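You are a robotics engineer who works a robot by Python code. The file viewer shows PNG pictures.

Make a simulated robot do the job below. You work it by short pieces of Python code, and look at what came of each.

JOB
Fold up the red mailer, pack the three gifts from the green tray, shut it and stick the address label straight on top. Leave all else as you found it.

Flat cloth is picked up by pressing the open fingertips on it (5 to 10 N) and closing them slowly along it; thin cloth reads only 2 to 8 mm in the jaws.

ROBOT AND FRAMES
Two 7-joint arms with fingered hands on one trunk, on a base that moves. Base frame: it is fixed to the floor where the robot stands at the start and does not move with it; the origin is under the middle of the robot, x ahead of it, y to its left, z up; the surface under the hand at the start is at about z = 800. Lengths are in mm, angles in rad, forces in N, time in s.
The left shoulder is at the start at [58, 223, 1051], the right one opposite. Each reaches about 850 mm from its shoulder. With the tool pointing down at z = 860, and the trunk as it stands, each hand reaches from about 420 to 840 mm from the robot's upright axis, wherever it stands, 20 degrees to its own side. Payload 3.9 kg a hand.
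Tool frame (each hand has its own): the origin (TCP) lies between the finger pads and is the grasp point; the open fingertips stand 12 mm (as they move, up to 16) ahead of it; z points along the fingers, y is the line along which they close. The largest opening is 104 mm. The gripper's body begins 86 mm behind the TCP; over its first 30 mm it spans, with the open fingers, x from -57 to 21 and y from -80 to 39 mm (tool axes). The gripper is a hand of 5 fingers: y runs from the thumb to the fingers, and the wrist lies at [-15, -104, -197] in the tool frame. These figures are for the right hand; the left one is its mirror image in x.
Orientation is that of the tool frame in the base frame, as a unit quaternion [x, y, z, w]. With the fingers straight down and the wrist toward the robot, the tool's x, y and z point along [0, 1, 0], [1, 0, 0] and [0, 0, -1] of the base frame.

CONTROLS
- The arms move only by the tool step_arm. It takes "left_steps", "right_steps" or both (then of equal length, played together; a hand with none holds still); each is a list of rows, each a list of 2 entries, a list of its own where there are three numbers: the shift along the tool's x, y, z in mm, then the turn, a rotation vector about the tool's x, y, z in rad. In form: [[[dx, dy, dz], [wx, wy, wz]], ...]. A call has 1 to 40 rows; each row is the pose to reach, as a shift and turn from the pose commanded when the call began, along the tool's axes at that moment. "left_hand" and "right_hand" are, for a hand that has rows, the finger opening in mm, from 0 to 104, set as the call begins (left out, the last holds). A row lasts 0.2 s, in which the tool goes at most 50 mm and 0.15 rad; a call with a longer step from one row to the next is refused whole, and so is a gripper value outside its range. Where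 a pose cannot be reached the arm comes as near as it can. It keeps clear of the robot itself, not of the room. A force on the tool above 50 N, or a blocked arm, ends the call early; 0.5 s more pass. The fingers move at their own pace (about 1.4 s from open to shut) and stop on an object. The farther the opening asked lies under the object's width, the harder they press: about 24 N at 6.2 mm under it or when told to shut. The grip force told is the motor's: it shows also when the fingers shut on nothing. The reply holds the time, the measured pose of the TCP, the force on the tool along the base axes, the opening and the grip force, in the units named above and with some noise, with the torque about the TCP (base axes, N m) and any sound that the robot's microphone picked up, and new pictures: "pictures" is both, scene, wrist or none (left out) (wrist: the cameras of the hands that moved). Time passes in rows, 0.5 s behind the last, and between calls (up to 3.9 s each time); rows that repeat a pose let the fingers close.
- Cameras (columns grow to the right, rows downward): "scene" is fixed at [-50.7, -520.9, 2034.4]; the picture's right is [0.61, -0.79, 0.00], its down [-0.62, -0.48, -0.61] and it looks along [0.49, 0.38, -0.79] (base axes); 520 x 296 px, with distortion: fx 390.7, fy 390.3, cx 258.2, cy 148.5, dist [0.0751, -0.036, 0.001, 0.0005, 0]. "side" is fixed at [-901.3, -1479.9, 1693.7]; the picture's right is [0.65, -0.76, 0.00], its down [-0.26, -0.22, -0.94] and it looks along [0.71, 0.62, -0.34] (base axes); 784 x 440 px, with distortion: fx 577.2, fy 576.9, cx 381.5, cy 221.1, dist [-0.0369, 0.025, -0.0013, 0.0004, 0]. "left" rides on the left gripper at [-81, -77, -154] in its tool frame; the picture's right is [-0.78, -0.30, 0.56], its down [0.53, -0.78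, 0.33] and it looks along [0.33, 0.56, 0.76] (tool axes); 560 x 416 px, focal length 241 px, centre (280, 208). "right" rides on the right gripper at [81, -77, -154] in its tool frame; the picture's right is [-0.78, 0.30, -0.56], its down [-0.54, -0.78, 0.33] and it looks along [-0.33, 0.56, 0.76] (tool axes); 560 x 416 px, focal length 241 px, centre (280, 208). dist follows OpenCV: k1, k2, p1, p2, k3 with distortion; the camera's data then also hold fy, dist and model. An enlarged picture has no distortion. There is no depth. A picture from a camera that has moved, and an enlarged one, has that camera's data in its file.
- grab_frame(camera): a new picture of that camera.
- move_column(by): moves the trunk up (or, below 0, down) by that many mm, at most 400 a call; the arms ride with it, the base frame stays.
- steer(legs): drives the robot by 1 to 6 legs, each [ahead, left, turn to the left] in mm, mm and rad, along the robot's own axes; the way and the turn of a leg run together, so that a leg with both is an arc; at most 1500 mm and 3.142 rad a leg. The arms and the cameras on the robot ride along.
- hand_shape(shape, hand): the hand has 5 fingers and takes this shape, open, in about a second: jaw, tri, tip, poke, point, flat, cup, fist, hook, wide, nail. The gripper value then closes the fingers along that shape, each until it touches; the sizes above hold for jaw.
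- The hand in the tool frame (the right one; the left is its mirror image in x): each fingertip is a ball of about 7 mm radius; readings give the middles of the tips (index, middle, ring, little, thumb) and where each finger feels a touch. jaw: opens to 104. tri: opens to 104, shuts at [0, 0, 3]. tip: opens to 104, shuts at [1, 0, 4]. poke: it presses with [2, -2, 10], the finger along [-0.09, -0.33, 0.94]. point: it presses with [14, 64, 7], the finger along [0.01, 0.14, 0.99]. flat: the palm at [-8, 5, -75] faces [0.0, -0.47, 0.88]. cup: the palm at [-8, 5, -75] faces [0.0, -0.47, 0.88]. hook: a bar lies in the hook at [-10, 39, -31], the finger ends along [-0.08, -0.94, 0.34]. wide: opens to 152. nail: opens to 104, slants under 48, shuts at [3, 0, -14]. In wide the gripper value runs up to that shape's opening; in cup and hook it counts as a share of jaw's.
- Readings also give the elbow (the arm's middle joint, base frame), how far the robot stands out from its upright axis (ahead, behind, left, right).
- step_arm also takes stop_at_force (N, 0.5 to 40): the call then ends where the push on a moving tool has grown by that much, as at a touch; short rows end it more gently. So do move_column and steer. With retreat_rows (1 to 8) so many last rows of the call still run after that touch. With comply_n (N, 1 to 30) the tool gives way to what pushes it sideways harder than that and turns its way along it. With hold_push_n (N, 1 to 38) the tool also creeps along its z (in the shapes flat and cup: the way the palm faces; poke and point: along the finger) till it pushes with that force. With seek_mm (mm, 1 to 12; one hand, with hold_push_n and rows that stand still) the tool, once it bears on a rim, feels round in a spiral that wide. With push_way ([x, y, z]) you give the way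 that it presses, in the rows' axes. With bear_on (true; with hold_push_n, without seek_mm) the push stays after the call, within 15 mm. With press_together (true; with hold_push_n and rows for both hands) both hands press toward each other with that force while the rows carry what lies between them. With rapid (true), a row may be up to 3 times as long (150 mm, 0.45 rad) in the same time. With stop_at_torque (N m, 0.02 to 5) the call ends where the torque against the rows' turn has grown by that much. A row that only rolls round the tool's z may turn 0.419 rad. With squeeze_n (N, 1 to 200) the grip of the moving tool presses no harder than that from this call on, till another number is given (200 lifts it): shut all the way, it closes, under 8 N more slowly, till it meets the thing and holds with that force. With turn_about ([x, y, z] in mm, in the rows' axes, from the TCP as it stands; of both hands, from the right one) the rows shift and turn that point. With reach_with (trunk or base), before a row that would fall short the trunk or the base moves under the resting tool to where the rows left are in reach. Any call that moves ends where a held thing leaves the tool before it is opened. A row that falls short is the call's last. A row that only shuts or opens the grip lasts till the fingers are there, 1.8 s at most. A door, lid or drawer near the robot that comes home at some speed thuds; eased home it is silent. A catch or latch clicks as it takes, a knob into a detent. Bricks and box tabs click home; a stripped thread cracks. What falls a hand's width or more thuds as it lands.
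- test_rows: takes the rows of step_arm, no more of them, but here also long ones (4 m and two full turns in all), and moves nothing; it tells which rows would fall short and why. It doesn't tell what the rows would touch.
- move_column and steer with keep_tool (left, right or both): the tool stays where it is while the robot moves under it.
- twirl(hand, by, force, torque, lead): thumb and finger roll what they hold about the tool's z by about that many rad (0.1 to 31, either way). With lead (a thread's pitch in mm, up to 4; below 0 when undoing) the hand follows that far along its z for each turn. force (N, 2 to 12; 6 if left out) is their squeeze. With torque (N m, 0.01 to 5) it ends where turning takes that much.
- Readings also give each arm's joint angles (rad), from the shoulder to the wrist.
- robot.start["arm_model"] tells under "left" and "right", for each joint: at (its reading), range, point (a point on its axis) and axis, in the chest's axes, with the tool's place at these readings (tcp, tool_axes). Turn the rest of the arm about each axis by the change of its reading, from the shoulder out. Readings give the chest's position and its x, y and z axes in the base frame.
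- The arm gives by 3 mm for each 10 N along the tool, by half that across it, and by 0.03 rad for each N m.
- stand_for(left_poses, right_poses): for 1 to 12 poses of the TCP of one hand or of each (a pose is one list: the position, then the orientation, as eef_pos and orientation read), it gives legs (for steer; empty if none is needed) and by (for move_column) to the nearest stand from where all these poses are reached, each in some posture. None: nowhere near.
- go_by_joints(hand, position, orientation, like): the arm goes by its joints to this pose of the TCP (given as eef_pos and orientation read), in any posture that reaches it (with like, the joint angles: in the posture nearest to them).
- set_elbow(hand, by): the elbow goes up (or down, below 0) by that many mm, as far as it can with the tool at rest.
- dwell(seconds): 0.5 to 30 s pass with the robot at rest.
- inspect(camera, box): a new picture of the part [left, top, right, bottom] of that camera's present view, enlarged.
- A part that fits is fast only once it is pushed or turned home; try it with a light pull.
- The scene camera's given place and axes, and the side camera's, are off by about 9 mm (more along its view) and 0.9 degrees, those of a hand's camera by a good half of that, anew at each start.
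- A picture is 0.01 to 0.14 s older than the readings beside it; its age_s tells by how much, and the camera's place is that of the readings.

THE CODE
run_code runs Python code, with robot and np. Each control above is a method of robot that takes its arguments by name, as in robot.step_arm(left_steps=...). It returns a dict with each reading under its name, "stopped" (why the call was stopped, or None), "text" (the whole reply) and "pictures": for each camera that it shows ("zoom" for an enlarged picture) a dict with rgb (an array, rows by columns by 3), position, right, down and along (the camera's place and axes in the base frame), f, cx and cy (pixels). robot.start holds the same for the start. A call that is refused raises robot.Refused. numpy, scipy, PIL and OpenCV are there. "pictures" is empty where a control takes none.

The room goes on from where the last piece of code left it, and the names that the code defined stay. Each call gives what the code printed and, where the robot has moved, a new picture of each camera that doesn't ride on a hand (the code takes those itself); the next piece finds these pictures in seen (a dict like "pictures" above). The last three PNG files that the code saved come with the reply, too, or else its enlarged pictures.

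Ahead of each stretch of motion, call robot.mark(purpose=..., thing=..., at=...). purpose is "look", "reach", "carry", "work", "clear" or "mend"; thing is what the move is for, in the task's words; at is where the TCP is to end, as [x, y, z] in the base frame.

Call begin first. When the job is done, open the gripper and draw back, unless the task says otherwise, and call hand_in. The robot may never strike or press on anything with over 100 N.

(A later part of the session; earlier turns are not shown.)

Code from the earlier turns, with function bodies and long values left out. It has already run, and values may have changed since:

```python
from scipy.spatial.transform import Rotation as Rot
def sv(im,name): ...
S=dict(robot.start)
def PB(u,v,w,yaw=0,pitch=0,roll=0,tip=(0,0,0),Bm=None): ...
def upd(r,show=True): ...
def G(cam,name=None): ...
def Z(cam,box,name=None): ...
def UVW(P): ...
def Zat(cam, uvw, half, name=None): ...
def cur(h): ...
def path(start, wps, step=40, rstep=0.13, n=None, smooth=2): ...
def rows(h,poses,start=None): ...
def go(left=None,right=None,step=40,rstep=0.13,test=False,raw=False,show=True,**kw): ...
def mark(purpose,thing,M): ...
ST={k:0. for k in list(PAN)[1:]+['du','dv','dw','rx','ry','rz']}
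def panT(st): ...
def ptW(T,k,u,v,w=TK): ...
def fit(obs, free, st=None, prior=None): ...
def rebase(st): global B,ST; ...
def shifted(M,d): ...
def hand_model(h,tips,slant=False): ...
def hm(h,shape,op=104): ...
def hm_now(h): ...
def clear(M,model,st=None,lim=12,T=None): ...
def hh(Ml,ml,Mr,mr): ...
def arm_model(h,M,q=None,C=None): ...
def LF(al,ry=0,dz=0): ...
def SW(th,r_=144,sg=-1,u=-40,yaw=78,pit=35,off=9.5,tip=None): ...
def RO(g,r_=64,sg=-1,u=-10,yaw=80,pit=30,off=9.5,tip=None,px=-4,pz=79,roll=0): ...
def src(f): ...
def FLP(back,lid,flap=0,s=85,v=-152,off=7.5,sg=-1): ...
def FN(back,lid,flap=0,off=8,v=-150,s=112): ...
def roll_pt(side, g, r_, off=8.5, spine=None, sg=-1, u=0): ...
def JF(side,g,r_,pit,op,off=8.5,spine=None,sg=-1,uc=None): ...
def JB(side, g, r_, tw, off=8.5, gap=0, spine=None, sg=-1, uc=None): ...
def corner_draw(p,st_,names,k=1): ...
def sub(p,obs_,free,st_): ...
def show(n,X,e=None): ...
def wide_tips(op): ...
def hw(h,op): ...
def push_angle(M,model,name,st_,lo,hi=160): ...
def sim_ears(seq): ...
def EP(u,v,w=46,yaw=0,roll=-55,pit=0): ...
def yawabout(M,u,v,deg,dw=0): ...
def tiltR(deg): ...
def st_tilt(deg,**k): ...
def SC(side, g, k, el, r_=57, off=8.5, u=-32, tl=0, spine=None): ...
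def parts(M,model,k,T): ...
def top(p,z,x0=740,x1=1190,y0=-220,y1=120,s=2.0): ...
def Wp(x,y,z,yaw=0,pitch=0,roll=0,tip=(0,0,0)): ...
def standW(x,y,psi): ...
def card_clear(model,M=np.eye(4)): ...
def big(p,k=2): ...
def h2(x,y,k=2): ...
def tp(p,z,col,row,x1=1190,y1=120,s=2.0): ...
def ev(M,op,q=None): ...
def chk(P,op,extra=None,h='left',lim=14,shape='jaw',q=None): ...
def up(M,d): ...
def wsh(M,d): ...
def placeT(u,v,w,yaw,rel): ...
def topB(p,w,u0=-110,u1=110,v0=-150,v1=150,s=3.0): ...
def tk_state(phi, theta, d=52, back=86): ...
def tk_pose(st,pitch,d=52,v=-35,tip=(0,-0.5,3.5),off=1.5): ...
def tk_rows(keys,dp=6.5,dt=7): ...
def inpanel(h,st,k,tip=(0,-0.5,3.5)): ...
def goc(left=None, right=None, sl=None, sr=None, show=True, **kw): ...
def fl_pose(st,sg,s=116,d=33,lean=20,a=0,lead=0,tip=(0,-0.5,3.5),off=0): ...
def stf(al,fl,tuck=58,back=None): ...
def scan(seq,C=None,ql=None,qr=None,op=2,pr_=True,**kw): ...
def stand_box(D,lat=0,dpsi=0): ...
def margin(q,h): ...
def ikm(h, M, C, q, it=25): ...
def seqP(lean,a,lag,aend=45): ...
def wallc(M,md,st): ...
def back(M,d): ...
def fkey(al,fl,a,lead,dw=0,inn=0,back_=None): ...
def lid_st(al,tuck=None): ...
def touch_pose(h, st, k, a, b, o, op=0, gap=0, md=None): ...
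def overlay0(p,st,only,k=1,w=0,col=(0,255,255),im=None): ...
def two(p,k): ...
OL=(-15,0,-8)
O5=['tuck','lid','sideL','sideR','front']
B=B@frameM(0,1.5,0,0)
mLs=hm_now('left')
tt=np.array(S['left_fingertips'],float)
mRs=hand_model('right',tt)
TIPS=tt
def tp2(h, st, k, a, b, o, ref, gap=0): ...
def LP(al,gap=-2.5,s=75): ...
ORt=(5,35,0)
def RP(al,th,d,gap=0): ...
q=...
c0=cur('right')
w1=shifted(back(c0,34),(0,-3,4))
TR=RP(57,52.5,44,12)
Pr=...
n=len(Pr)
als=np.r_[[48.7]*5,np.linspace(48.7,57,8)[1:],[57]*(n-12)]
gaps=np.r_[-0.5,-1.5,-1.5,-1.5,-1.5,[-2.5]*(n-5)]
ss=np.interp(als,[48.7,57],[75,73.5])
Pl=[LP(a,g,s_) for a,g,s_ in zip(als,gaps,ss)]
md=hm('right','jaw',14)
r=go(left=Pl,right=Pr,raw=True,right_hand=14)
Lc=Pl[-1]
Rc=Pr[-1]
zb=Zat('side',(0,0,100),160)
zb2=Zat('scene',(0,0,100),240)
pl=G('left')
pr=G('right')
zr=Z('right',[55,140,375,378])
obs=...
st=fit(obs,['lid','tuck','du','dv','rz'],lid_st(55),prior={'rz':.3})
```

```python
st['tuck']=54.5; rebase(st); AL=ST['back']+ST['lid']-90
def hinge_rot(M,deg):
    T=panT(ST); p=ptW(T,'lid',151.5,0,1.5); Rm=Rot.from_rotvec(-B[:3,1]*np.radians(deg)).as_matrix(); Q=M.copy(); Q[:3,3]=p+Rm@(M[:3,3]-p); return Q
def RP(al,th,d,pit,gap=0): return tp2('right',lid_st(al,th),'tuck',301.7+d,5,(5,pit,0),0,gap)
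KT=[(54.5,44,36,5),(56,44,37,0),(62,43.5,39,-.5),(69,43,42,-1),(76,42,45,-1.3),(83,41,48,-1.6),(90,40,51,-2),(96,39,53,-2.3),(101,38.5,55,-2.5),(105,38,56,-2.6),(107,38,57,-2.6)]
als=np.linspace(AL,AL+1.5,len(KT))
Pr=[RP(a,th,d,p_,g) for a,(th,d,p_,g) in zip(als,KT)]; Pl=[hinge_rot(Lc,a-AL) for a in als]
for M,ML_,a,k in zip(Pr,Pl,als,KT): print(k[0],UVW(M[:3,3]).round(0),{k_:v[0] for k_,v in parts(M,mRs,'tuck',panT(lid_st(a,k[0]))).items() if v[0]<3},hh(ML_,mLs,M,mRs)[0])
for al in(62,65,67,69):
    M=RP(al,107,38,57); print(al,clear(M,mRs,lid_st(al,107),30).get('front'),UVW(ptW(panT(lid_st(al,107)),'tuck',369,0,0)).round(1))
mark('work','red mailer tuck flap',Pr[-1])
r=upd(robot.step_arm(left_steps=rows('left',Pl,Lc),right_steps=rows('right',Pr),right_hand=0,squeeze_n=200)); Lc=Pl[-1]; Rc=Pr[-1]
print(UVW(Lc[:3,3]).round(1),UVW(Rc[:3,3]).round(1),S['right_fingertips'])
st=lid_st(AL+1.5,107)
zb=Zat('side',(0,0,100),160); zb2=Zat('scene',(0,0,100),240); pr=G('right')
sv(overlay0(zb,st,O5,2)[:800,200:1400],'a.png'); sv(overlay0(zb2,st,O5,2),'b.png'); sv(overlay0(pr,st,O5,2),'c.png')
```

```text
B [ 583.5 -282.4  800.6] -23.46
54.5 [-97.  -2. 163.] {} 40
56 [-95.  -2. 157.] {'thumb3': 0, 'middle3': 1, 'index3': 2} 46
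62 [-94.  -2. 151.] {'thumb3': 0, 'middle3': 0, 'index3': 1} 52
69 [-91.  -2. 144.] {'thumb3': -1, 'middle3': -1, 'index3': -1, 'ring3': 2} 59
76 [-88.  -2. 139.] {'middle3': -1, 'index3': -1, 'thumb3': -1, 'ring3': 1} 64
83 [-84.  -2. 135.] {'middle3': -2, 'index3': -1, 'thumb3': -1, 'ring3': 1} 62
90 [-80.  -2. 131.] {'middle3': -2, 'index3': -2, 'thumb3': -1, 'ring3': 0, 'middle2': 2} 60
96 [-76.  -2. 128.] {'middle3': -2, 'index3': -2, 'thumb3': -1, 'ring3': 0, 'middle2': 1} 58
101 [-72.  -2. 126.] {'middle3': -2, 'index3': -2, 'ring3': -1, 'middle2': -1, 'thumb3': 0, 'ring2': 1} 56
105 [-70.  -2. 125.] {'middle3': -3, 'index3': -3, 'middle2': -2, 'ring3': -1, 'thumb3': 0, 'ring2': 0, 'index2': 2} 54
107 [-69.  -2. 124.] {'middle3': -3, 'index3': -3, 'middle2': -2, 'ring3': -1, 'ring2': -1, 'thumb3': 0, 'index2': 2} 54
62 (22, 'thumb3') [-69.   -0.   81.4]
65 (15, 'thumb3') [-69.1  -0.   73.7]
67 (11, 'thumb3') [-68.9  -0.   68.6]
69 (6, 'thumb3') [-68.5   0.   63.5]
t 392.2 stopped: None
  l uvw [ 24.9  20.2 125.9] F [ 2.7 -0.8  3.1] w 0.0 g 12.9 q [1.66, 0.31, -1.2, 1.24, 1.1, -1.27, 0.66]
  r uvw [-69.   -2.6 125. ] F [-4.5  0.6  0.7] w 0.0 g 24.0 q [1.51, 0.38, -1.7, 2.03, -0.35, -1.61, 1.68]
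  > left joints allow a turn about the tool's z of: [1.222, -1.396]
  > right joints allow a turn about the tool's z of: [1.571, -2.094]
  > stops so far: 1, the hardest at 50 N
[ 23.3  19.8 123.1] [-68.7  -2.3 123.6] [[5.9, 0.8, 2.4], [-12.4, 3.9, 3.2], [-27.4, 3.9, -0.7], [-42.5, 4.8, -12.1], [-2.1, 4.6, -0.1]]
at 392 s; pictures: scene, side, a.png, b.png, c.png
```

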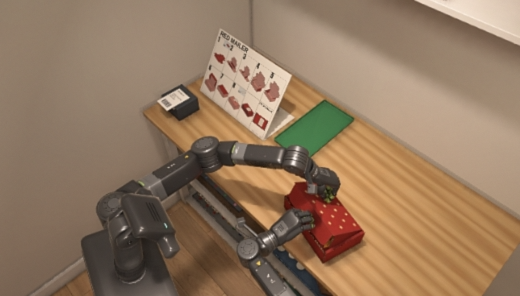

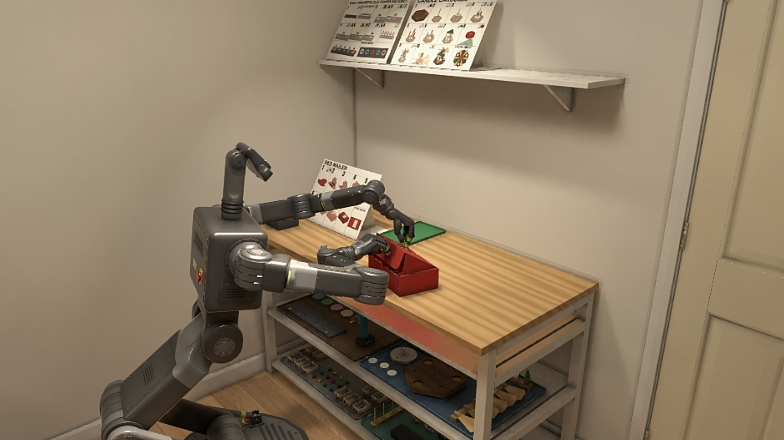

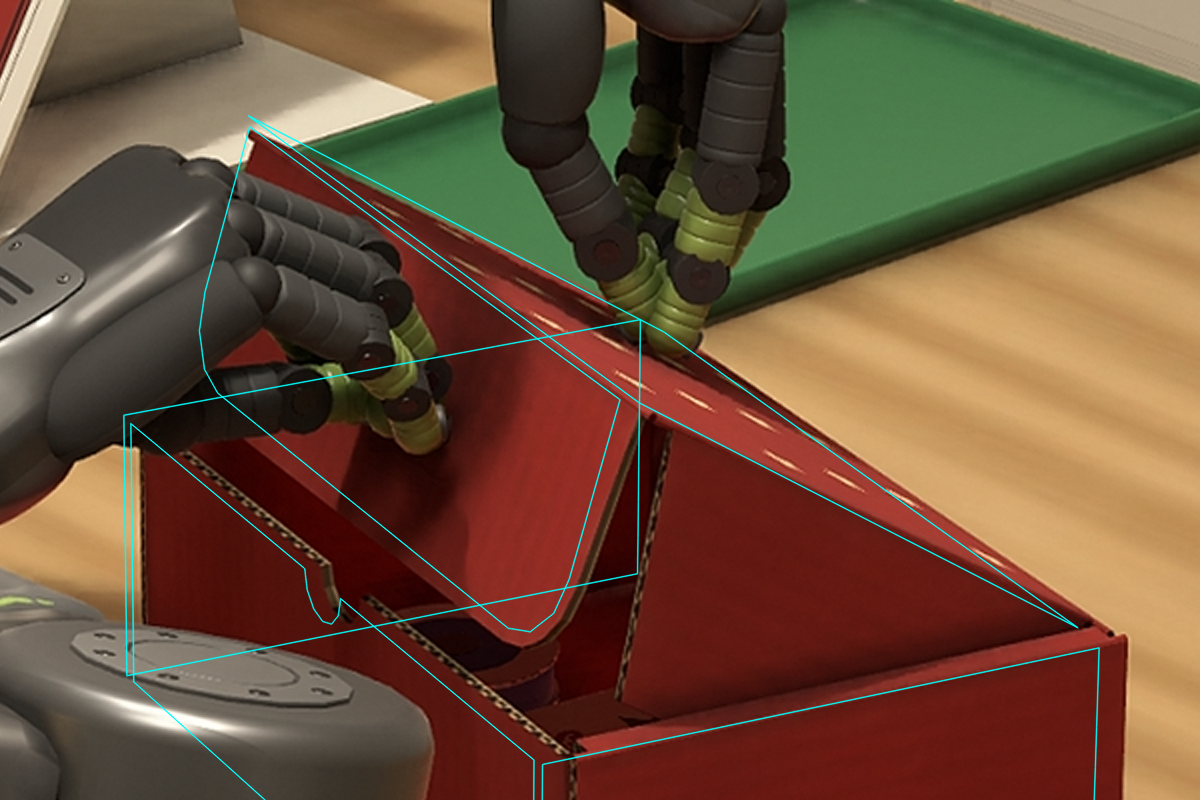

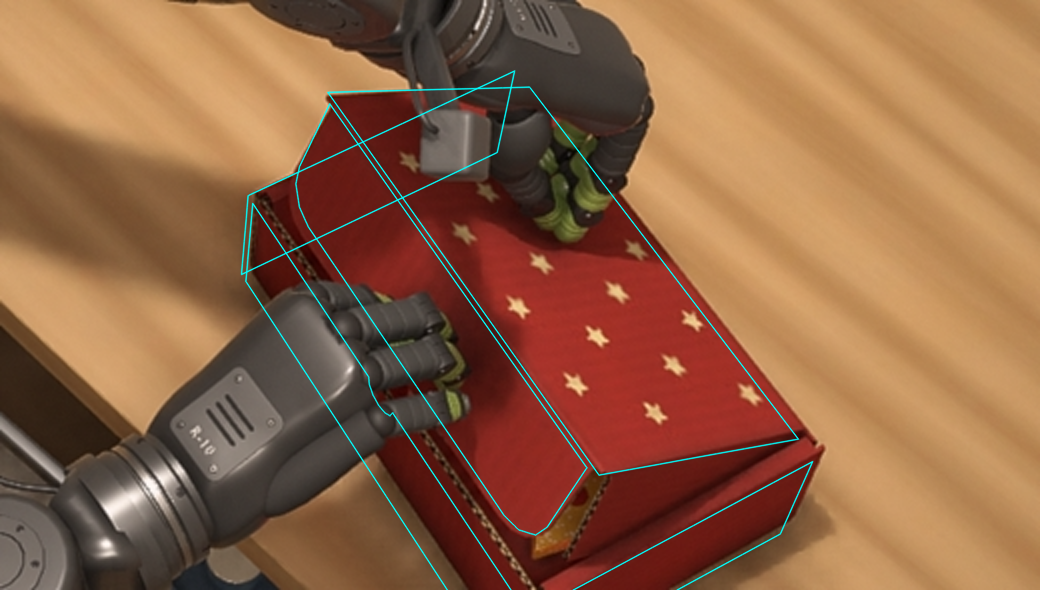

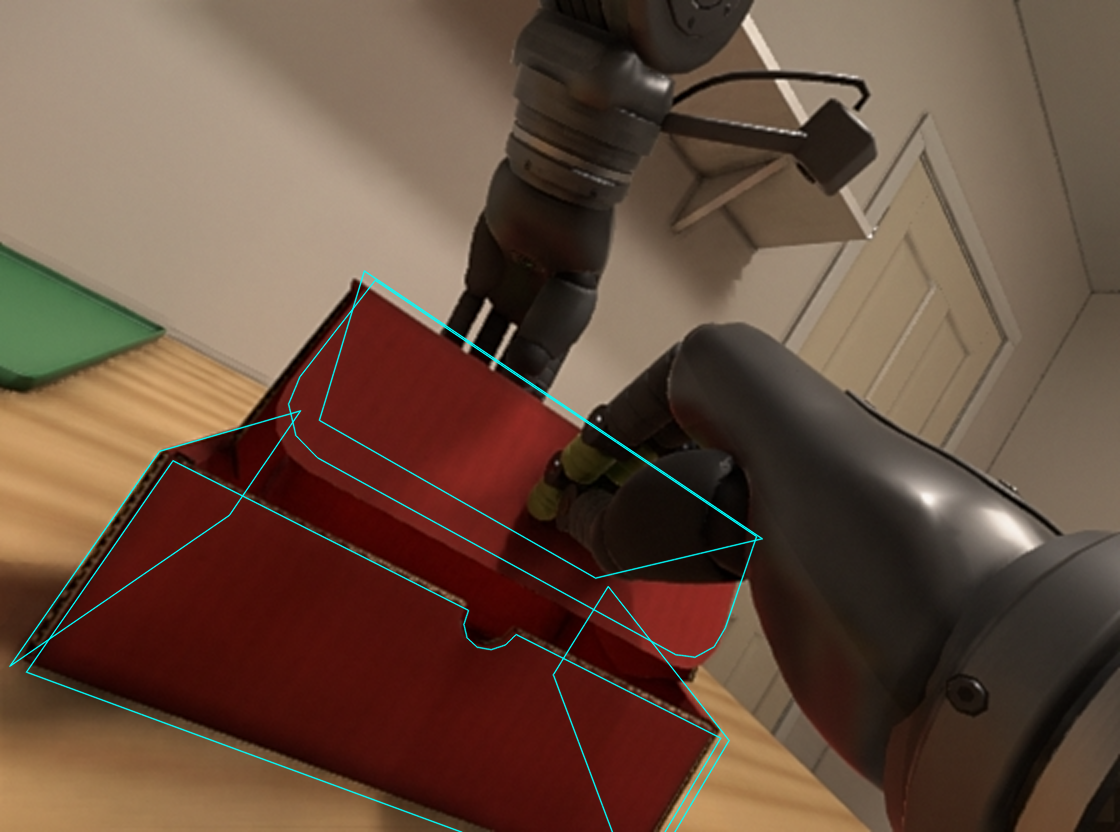

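```python
def mkobs(L):
    e=301.7+L
    return [(zb,h2(1326,637),'sideR',(77.8,-197.5,0)),(zb,h2(778,750),'sideR',(-77.8,-197.5,0)),(zb,h2(852,415),'lid',(303,-111,0)),(zb,h2(450,130),'lid',(303,111,0)),
 (zb,h2(810,490),'tuck',(310,-104.5,0),(345,-104.5,0)),(zb,h2(772,598),'tuck',(310,-104.5,0),(345,-104.5,0)),(zb,h2(600,560),'tuck',(e,80,0),(e,-80,0)),(zb,h2(500,478),'tuck',(e,80,0),(e,-80,0)),(zb,h2(818,700),'flapR',(271.6,-175.5,0)),(zb,h2(564,600),'front',(-151.5,-10.5,0)),
 (pr,h2(400,512),'tuck',(e,80,0),(e,-80,0)),(pr,h2(520,578),'tuck',(e,80,0),(e,-80,0)),(pr,h2(354,280),'lid',(303,111,0)),(pr,h2(163,452),'sideL',(-77.8,197.5,0)),(pr,h2(724,736),'sideR',(-77.8,-197.5,0)),
 (zb2,h2(327,97),'lid',(303,111,0)),(zb2,h2(824,447),'sideR',(77.8,-197.5,0))]
for L in(67.3,69,71):
    st=fit(mkobs(L),['lid','tuck','du','dv','rz','back'],lid_st(58,103),prior={'rz':.3,'back':.3})
    T=panT(st); Ti=np.linalg.inv(T['base']); tip=(Ti@np.r_[ptW(T,'tuck',301.7+L,0,0),1])[:3]; Hh=(Ti@np.r_[ptW(T,'lid',151.5,0,1.5),1])[:3]; Fw=(Ti@np.r_[ptW(T,'front',-151.5,50,3),1])[:3]
    print(L,'tip',tip.round(1),'R tip',np.hypot(*(tip-Hh)[[0,2]]).round(1),'R wall',np.hypot(*(Fw-Hh)[[0,2]]).round(1))
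st=fit(mkobs(69),['lid','tuck','du','dv','rz','back'],lid_st(58,103),prior={'rz':.3,'back':.3})
zs_=Z('side',[372,245,442,300]); sv(overlay0(zs_,st,O5,2),'a.png')
```

```text
{'lid': 59.8, 'tuck': 100.2, 'du': 4.9, 'dv': 0.1, 'rz': 1.0, 'back': 88.4} res [-1.5 -0.3 -1.7  1.5  0.6  0.3 -1.1 -0.4  0.1  0.3 -0.6  0.3  1.4  1.2
 -0.9 -0.9  0.5 -0.   1.5 -0.9  2.2 -1.1 -0.6 -4.  -0.7 -0.3 -0.4  1.6]
67.3 tip [-75.5   0.   93.7] R tip 154.8 R wall 153.1
{'lid': 59.3, 'tuck': 101.1, 'du': 4.9, 'dv': 0.1, 'rz': 1.0, 'back': 88.6} res [-1.4 -0.2 -1.7  1.6  0.9 -0.4 -0.9 -1.1 -0.1 -0.1  0.1  0.9  1.2  0.5
 -0.8 -0.9  1.5  1.   2.  -1.5  2.3 -1.  -0.5 -3.9 -0.4 -0.7 -0.4  1.7]
69 tip [-75.3  -0.   92.6] R tip 154.2 R wall 152.9
{'lid': 58.6, 'tuck': 102.3, 'du': 4.9, 'dv': -0.0, 'rz': 1.0, 'back': 88.9} res [-1.4 -0.2 -1.7  1.6  1.1 -1.2 -0.6 -1.9 -0.3 -0.6  0.8  1.6  1.  -0.3
 -0.8 -0.8  2.7  2.2  2.6 -2.1  2.4 -1.  -0.5 -3.9 -0.1 -1.3 -0.4  1.8]
71 tip [-74.9   0.   91.3] R tip 153.3 R wall 152.6
{'lid': 59.3, 'tuck': 101.1, 'du': 4.9, 'dv': 0.1, 'rz': 1.0, 'back': 88.6} res [-1.4 -0.2 -1.7  1.6  0.9 -0.4 -0.9 -1.1 -0.1 -0.1  0.1  0.9  1.2  0.5
 -0.8 -0.9  1.5  1.   2.  -1.5  2.3 -1.  -0.5 -3.9 -0.4 -0.7 -0.4  1.7]
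at 392 s; pictures: a.png
```

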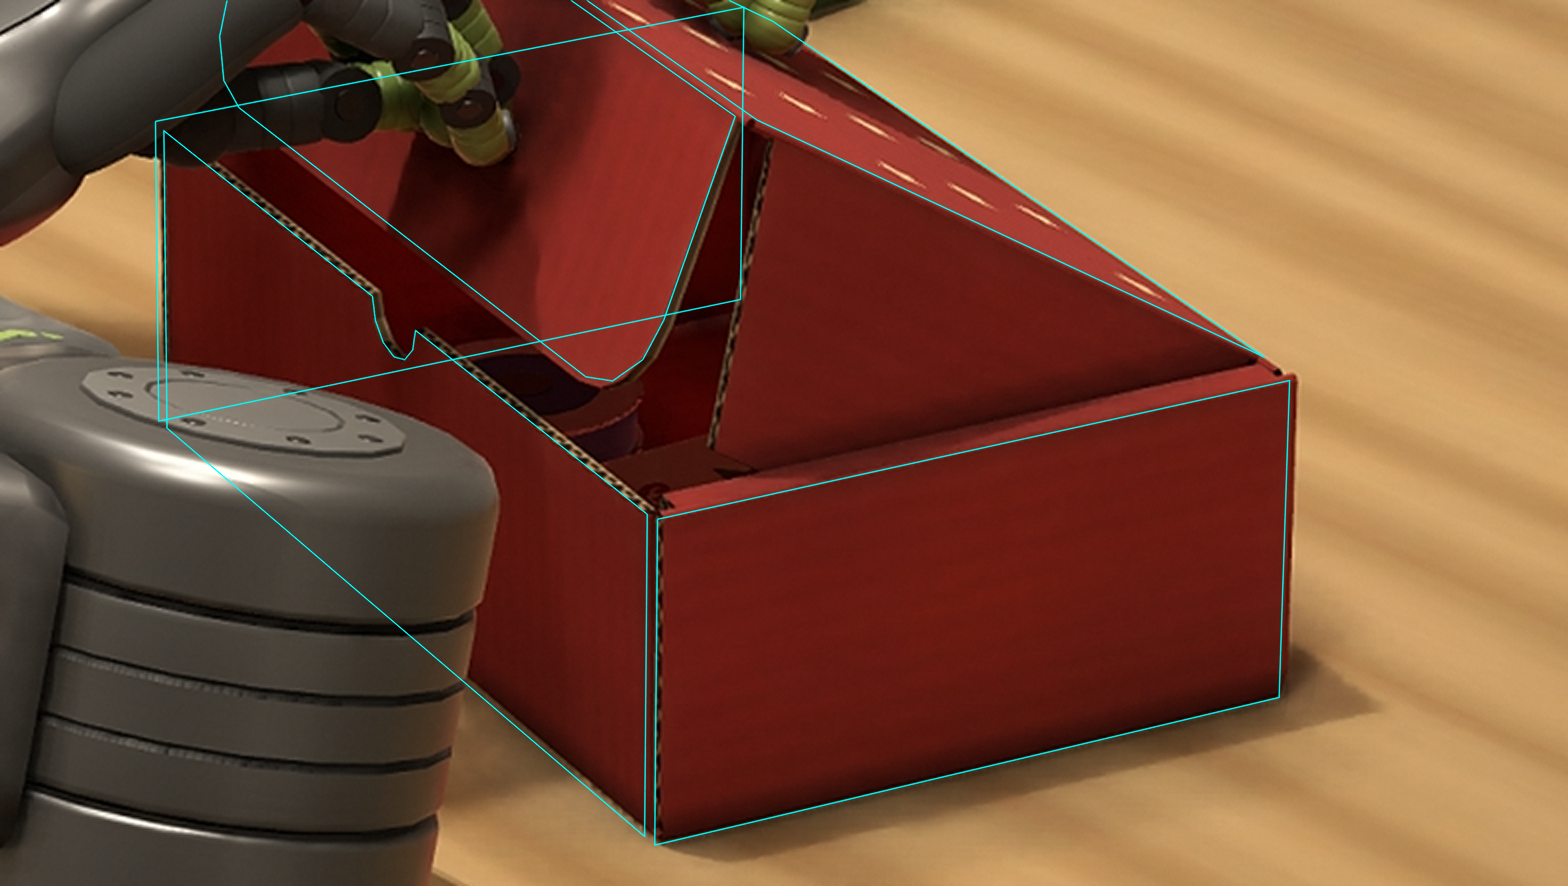

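```python
rebase(st); AL=ST['back']+ST['lid']-90; print(AL)
Pr=[];Pl=[]
for f,da in((.3,0),(.6,.7),(.85,1.8),(1,3)):
    Pr.append(hinge_rot(shifted(Rc,(6.3*f,0,0.5*f)),da)); Pl.append(hinge_rot(shifted(Lc,(-1.5*f,0,0.5*f)),da))
mark('work','red mailer tuck flap',Pr[-1])
r=goc(left=Pl,right=Pr,sl=Lc,sr=Rc); Lc=Pl[-1]; Rc=Pr[-1]
print(UVW(Lc[:3,3]).round(1),UVW(Rc[:3,3]).round(1))
st=lid_st(AL+3,107)
zs_=Z('side',[362,236,442,300]); pr=G('right'); zb2=Zat('scene',(0,0,100),240)
sv(overlay0(zs_,st,O5,2),'a.png'); sv(overlay0(pr,st,O5,2),'c.png'); sv(overlay0(zb2,st,O5,2),'b.png')
```

```text
B [ 588.  -284.3  800.6] -22.41
57.90200098352847
t 393.7 stopped: None
  l uvw [ 16.5  20.3 123.6] F [4.3 0.4 5.1] w 0.0 g 9.3 q [1.65, 0.32, -1.2, 1.26, 1.1, -1.27, 0.68]
  r uvw [-71.4  -0.5 117.4] F [-5.1 -3.   0.9] w 0.0 g 24.3 q [1.5, 0.38, -1.71, 2.01, -0.37, -1.6, 1.69]
  > left joints allow a turn about the tool's z of: [1.222, -1.396]
  > right joints allow a turn about the tool's z of: [1.571, -2.094]
  > stops so far: 1, the hardest at 50 N
[ 14.9  19.4 120.3] [-69.6  -1.  116.4]
at 394 s; pictures: scene, side, a.png, c.png, b.png
```

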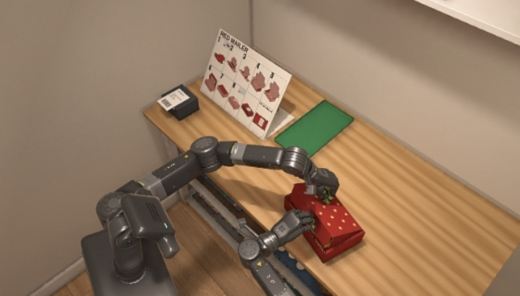

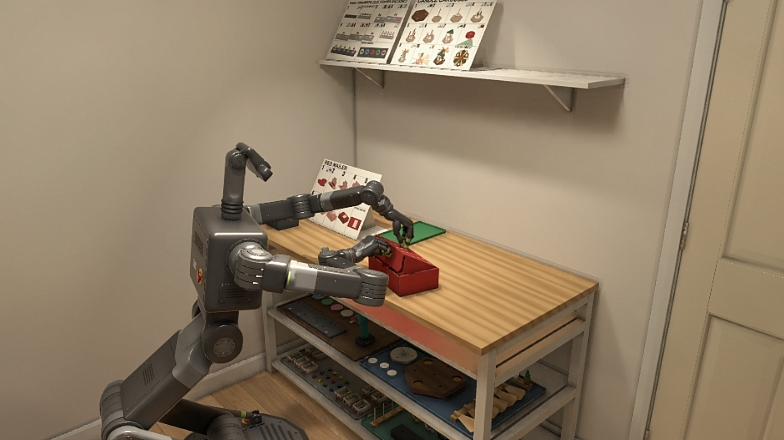

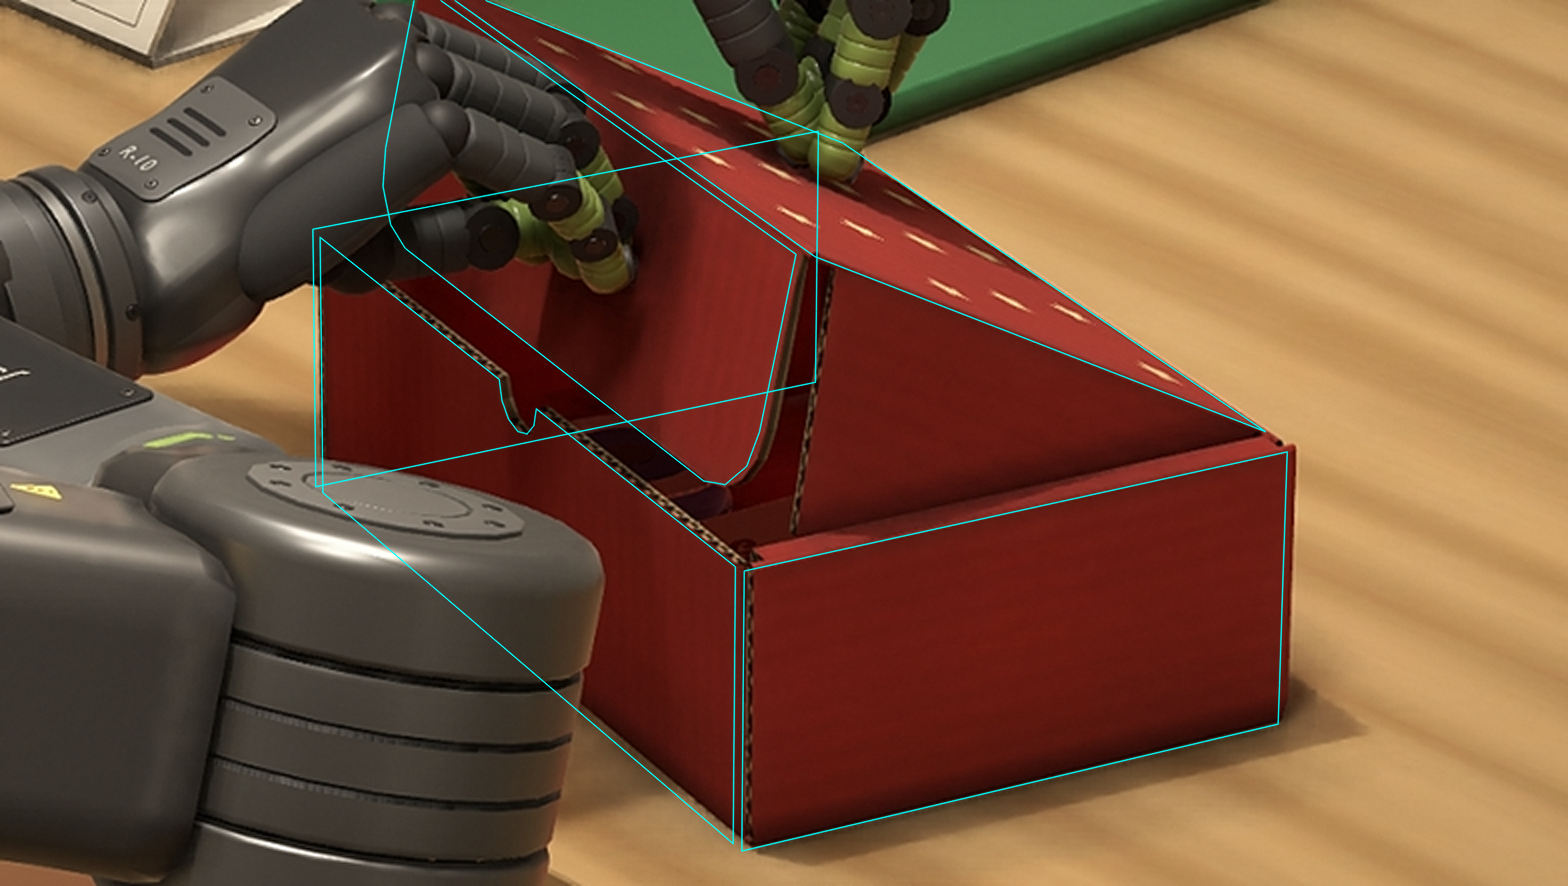

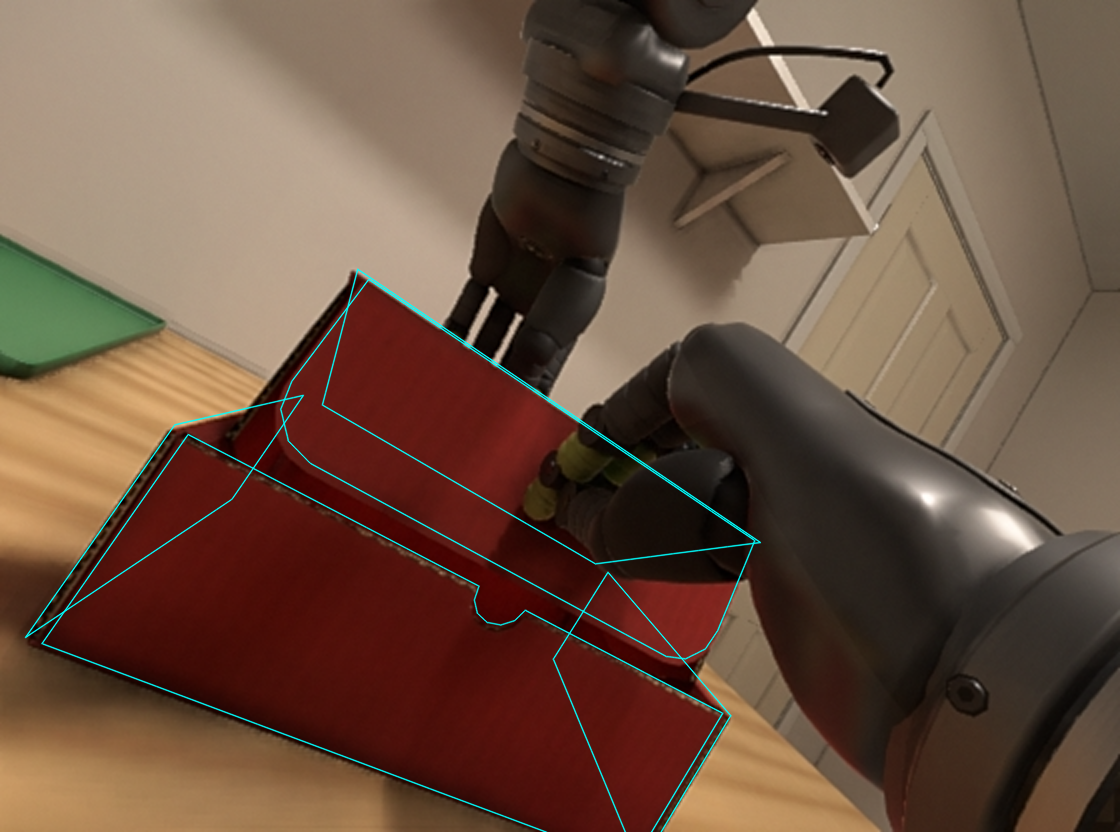

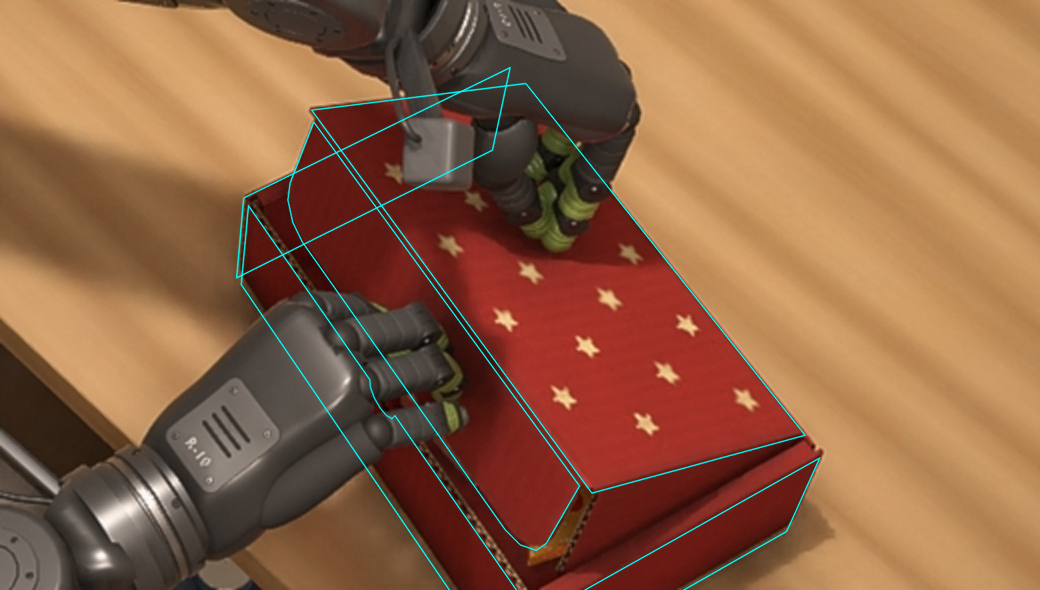

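```python
ST.update(lid=ST['lid']+2.6,tuck=107); AL=ST['back']+ST['lid']-90
das=(1.5,3.5,5.5,7.3,8.5)
Pr=[hinge_rot(Rc,da) for da in das]; Pl=[hinge_rot(Lc,da*1.05) for da in das]
print(clear(hinge_rot(cur('right'),8.5),hm_now('right'),lid_st(AL+8.5),30).get('front'))
mark('work','red mailer lid',Pl[-1])
r=goc(left=Pl,right=Pr,sl=Lc,sr=Rc); Lc=Pl[-1]; Rc=Pr[-1]
print(UVW(Lc[:3,3]).round(1),UVW(Rc[:3,3]).round(1))
st=lid_st(AL+8.5,107)
zs_=Z('side',[362,236,442,300]); pr=G('right'); zb2=Zat('scene',(0,0,100),240)
sv(overlay0(zs_,st,['lid','sideR'],2),'a.png'); sv(big(pr,2),'c.png'); sv(big(zb2,2),'b.png')
```

```text
(10, 'index3')
t 395.2 stopped: None
  l uvw [  9.9  19.5 114.1] F [3.5 0.1 6. ] w 0.0 g 22.0 q [1.63, 0.34, -1.21, 1.31, 1.08, -1.26, 0.7]
  r uvw [-75.1  -0.9  92. ] F [-4.7 -0.7 -1.1] w 0.0 g 23.8 q [1.46, 0.38, -1.76, 1.99, -0.42, -1.6, 1.73]
  > left joints allow a turn about the tool's z of: [1.222, -1.571]
  > right joints allow a turn about the tool's z of: [1.571, -2.094]
  > stops so far: 1, the hardest at 50 N
[  8.9  19.4 110. ] [-73.9  -1.   94.1]
at 397 s; pictures: scene, side, a.png, c.png, b.png
```

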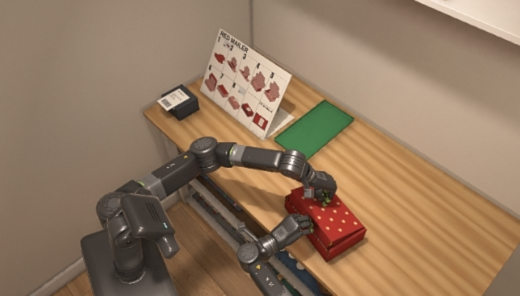

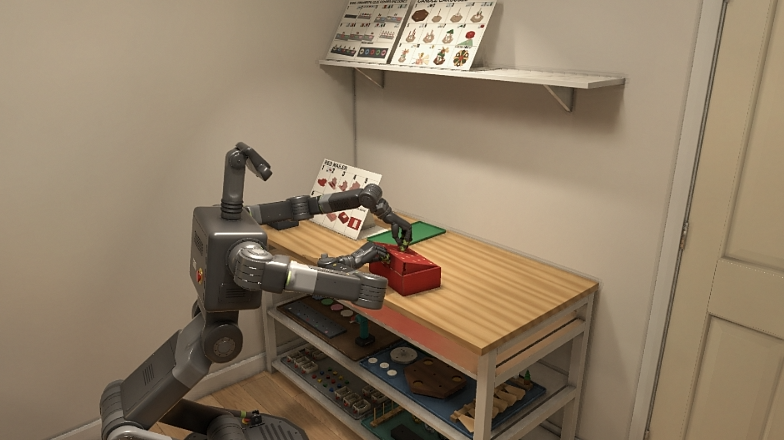

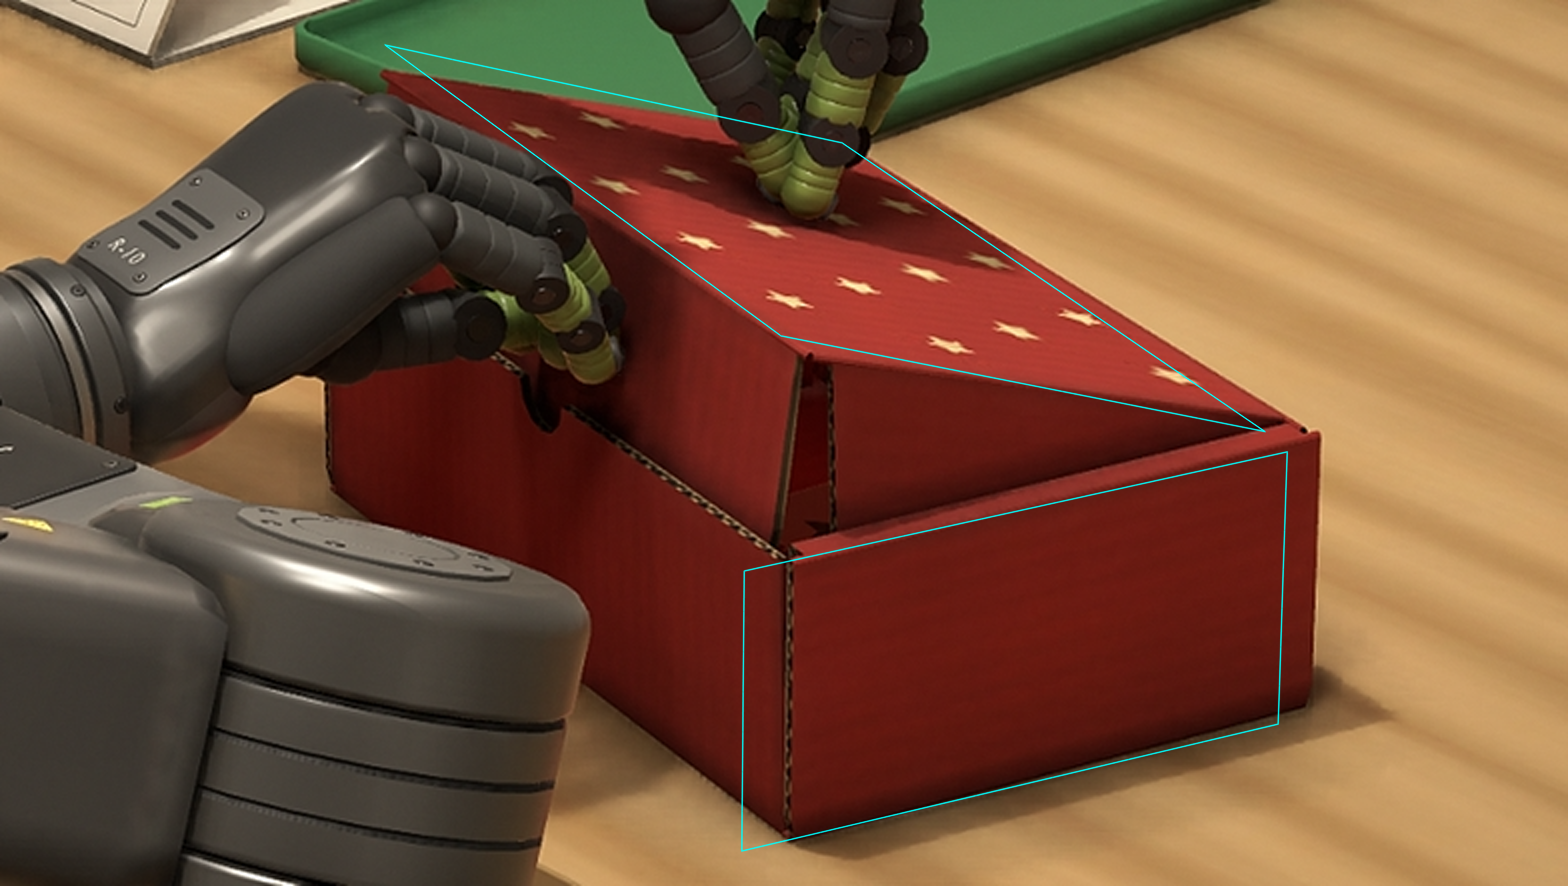

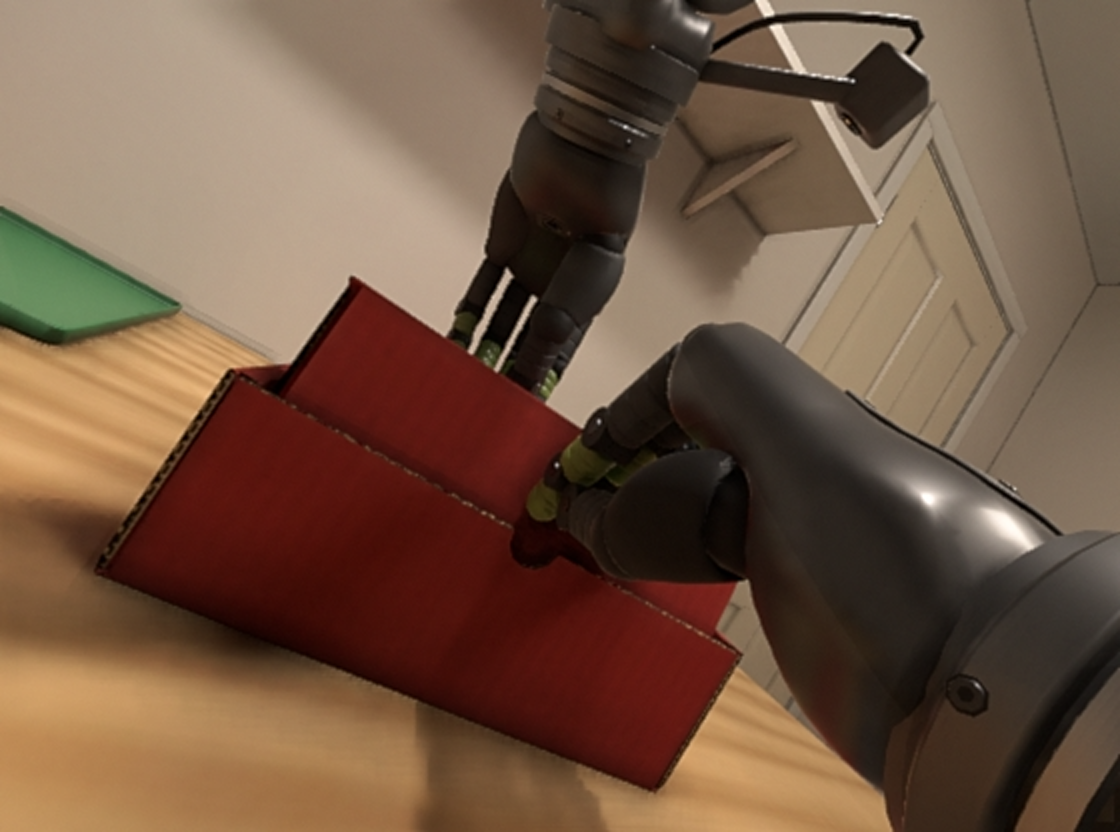

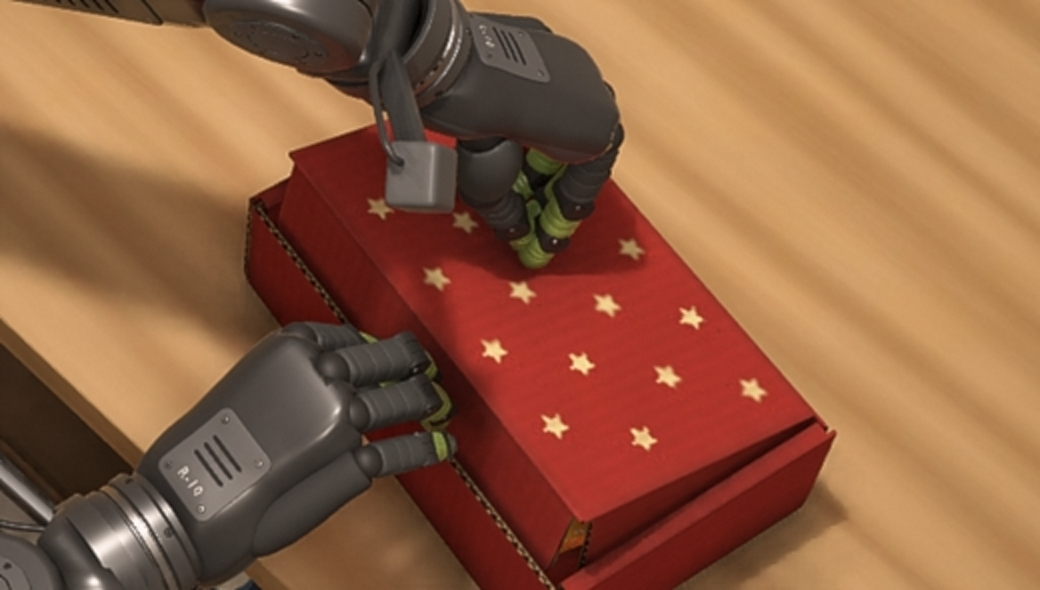

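```python
obs=[(zs_,h2(1320,434),'sideR',(77.8,-197.5,0)),(zs_,h2(795,560),'sideR',(-77.8,-197.5,0)),(zs_,h2(808,356),'lid',(303,-111,0)),(zs_,h2(384,73),'lid',(303,111,0)),
(zb2,h2(291,153),'lid',(303,111,0)),(zb2,h2(250,198),'sideL',(-77.8,197.5,0)),(zb2,h2(835,431),'sideR',(77.8,-197.5,0)),(pr,h2(353,278),'lid',(303,111,0)),(pr,h2(232,369),'sideL',(-77.8,197.5,0)),(pr,h2(740,654),'sideR',(-77.8,-197.5,0))]
st=fit(obs,['lid','du','dv','rz','back'],lid_st(72,104),prior={'back':.3}); rebase(st); AL=ST['back']+ST['lid']-90; print(AL)
dal=90-AL; c0=cur('right')
Pr=[shifted(Rc,(-4,0,0.5)),shifted(Rc,(-14,-1,3))]+path(shifted(Rc,(-14,-1,3)),[PB(-120,-50,130,8,45,2),PB(-75,-175,185,22,18,8)],step=30,rstep=0.1)
n=len(Pr); fr=np.r_[0,0.05,np.linspace(0.05,1,n-1)[1:]]
Pl=[shifted(hinge_rot(Lc,dal*f),(min(2,1+4*f),0,-1.0*f)) for f in fr]
print(n,[UVW(M[:3,3]).round(0).tolist() for M in Pl],[hh(a,mLs,b,mRs)[0] for a,b in zip(Pl,Pr)])
mark('work','red mailer lid',Pl[-1])
r=goc(left=Pl,right=Pr,sl=Lc,sr=Rc); Lc=Pl[-1]; Rc=Pr[-1]
print(UVW(Lc[:3,3]).round(1),[l for l in r['text'].split('\n') if 'heard' in l])
st=lid_st(90,90)
zs_=Z('side',[362,236,452,304]); pr=G('right'); zb2=Zat('scene',(0,0,60),220)
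sv(big(zs_,2),'a.png'); sv(overlay0(pr,st,['lid','sideR','front'],2),'c.png'); sv(big(zb2,2),'b.png')
```

```text
{'lid': 74.5, 'du': 7.8, 'dv': 2.5, 'rz': 2.5, 'back': 88.1} res [-0.5 -1.2 -0.6 -0.7  1.6  1.7 -0.7  0.3 -1.1 -1.3 -0.5 -1.1 -0.4  0.9
  0.8 -1.   2.9 -2.2  2.1 -2.5]
B [ 596.1 -285.   800.6] -19.91
72.62113765775592
11 [[3.0, 17.0, 110.0], [3.0, 17.0, 109.0], [2.0, 17.0, 106.0], [1.0, 17.0, 104.0], [1.0, 17.0, 101.0], [-0.0, 17.0, 98.0], [-1.0, 17.0, 95.0], [-1.0, 17.0, 93.0], [-2.0, 17.0, 90.0], [-2.0, 17.0, 87.0], [-3.0, 17.0, 85.0]] [54, 62, 67, 72, 62, 56, 61, 74, 92, 114, 127]
t 401.2 stopped: None
  l uvw [-3.1 15.4 87.7] F [ 1.2 -0.9  5.7] w 0.0 g 24.0 q [1.57, 0.35, -1.22, 1.34, 1.04, -1.23, 0.72]
  r uvw [ -73.4 -175.6  182.7] F [ 0.3  0.  -0.2] w 0.0 g 24.0 q [1.97, 0.99, -1.62, 1.86, 1.34, -0.77, 0.66]
  > left joints allow a turn about the tool's z of: [1.396, -1.571]
  > right joints allow a turn about the tool's z of: [2.793, -2.967]
  > stops so far: 1, the hardest at 50 N
[-2.6 16.9 84.5] []
at 401 s; pictures: scene, side, a.png, c.png, b.png
```

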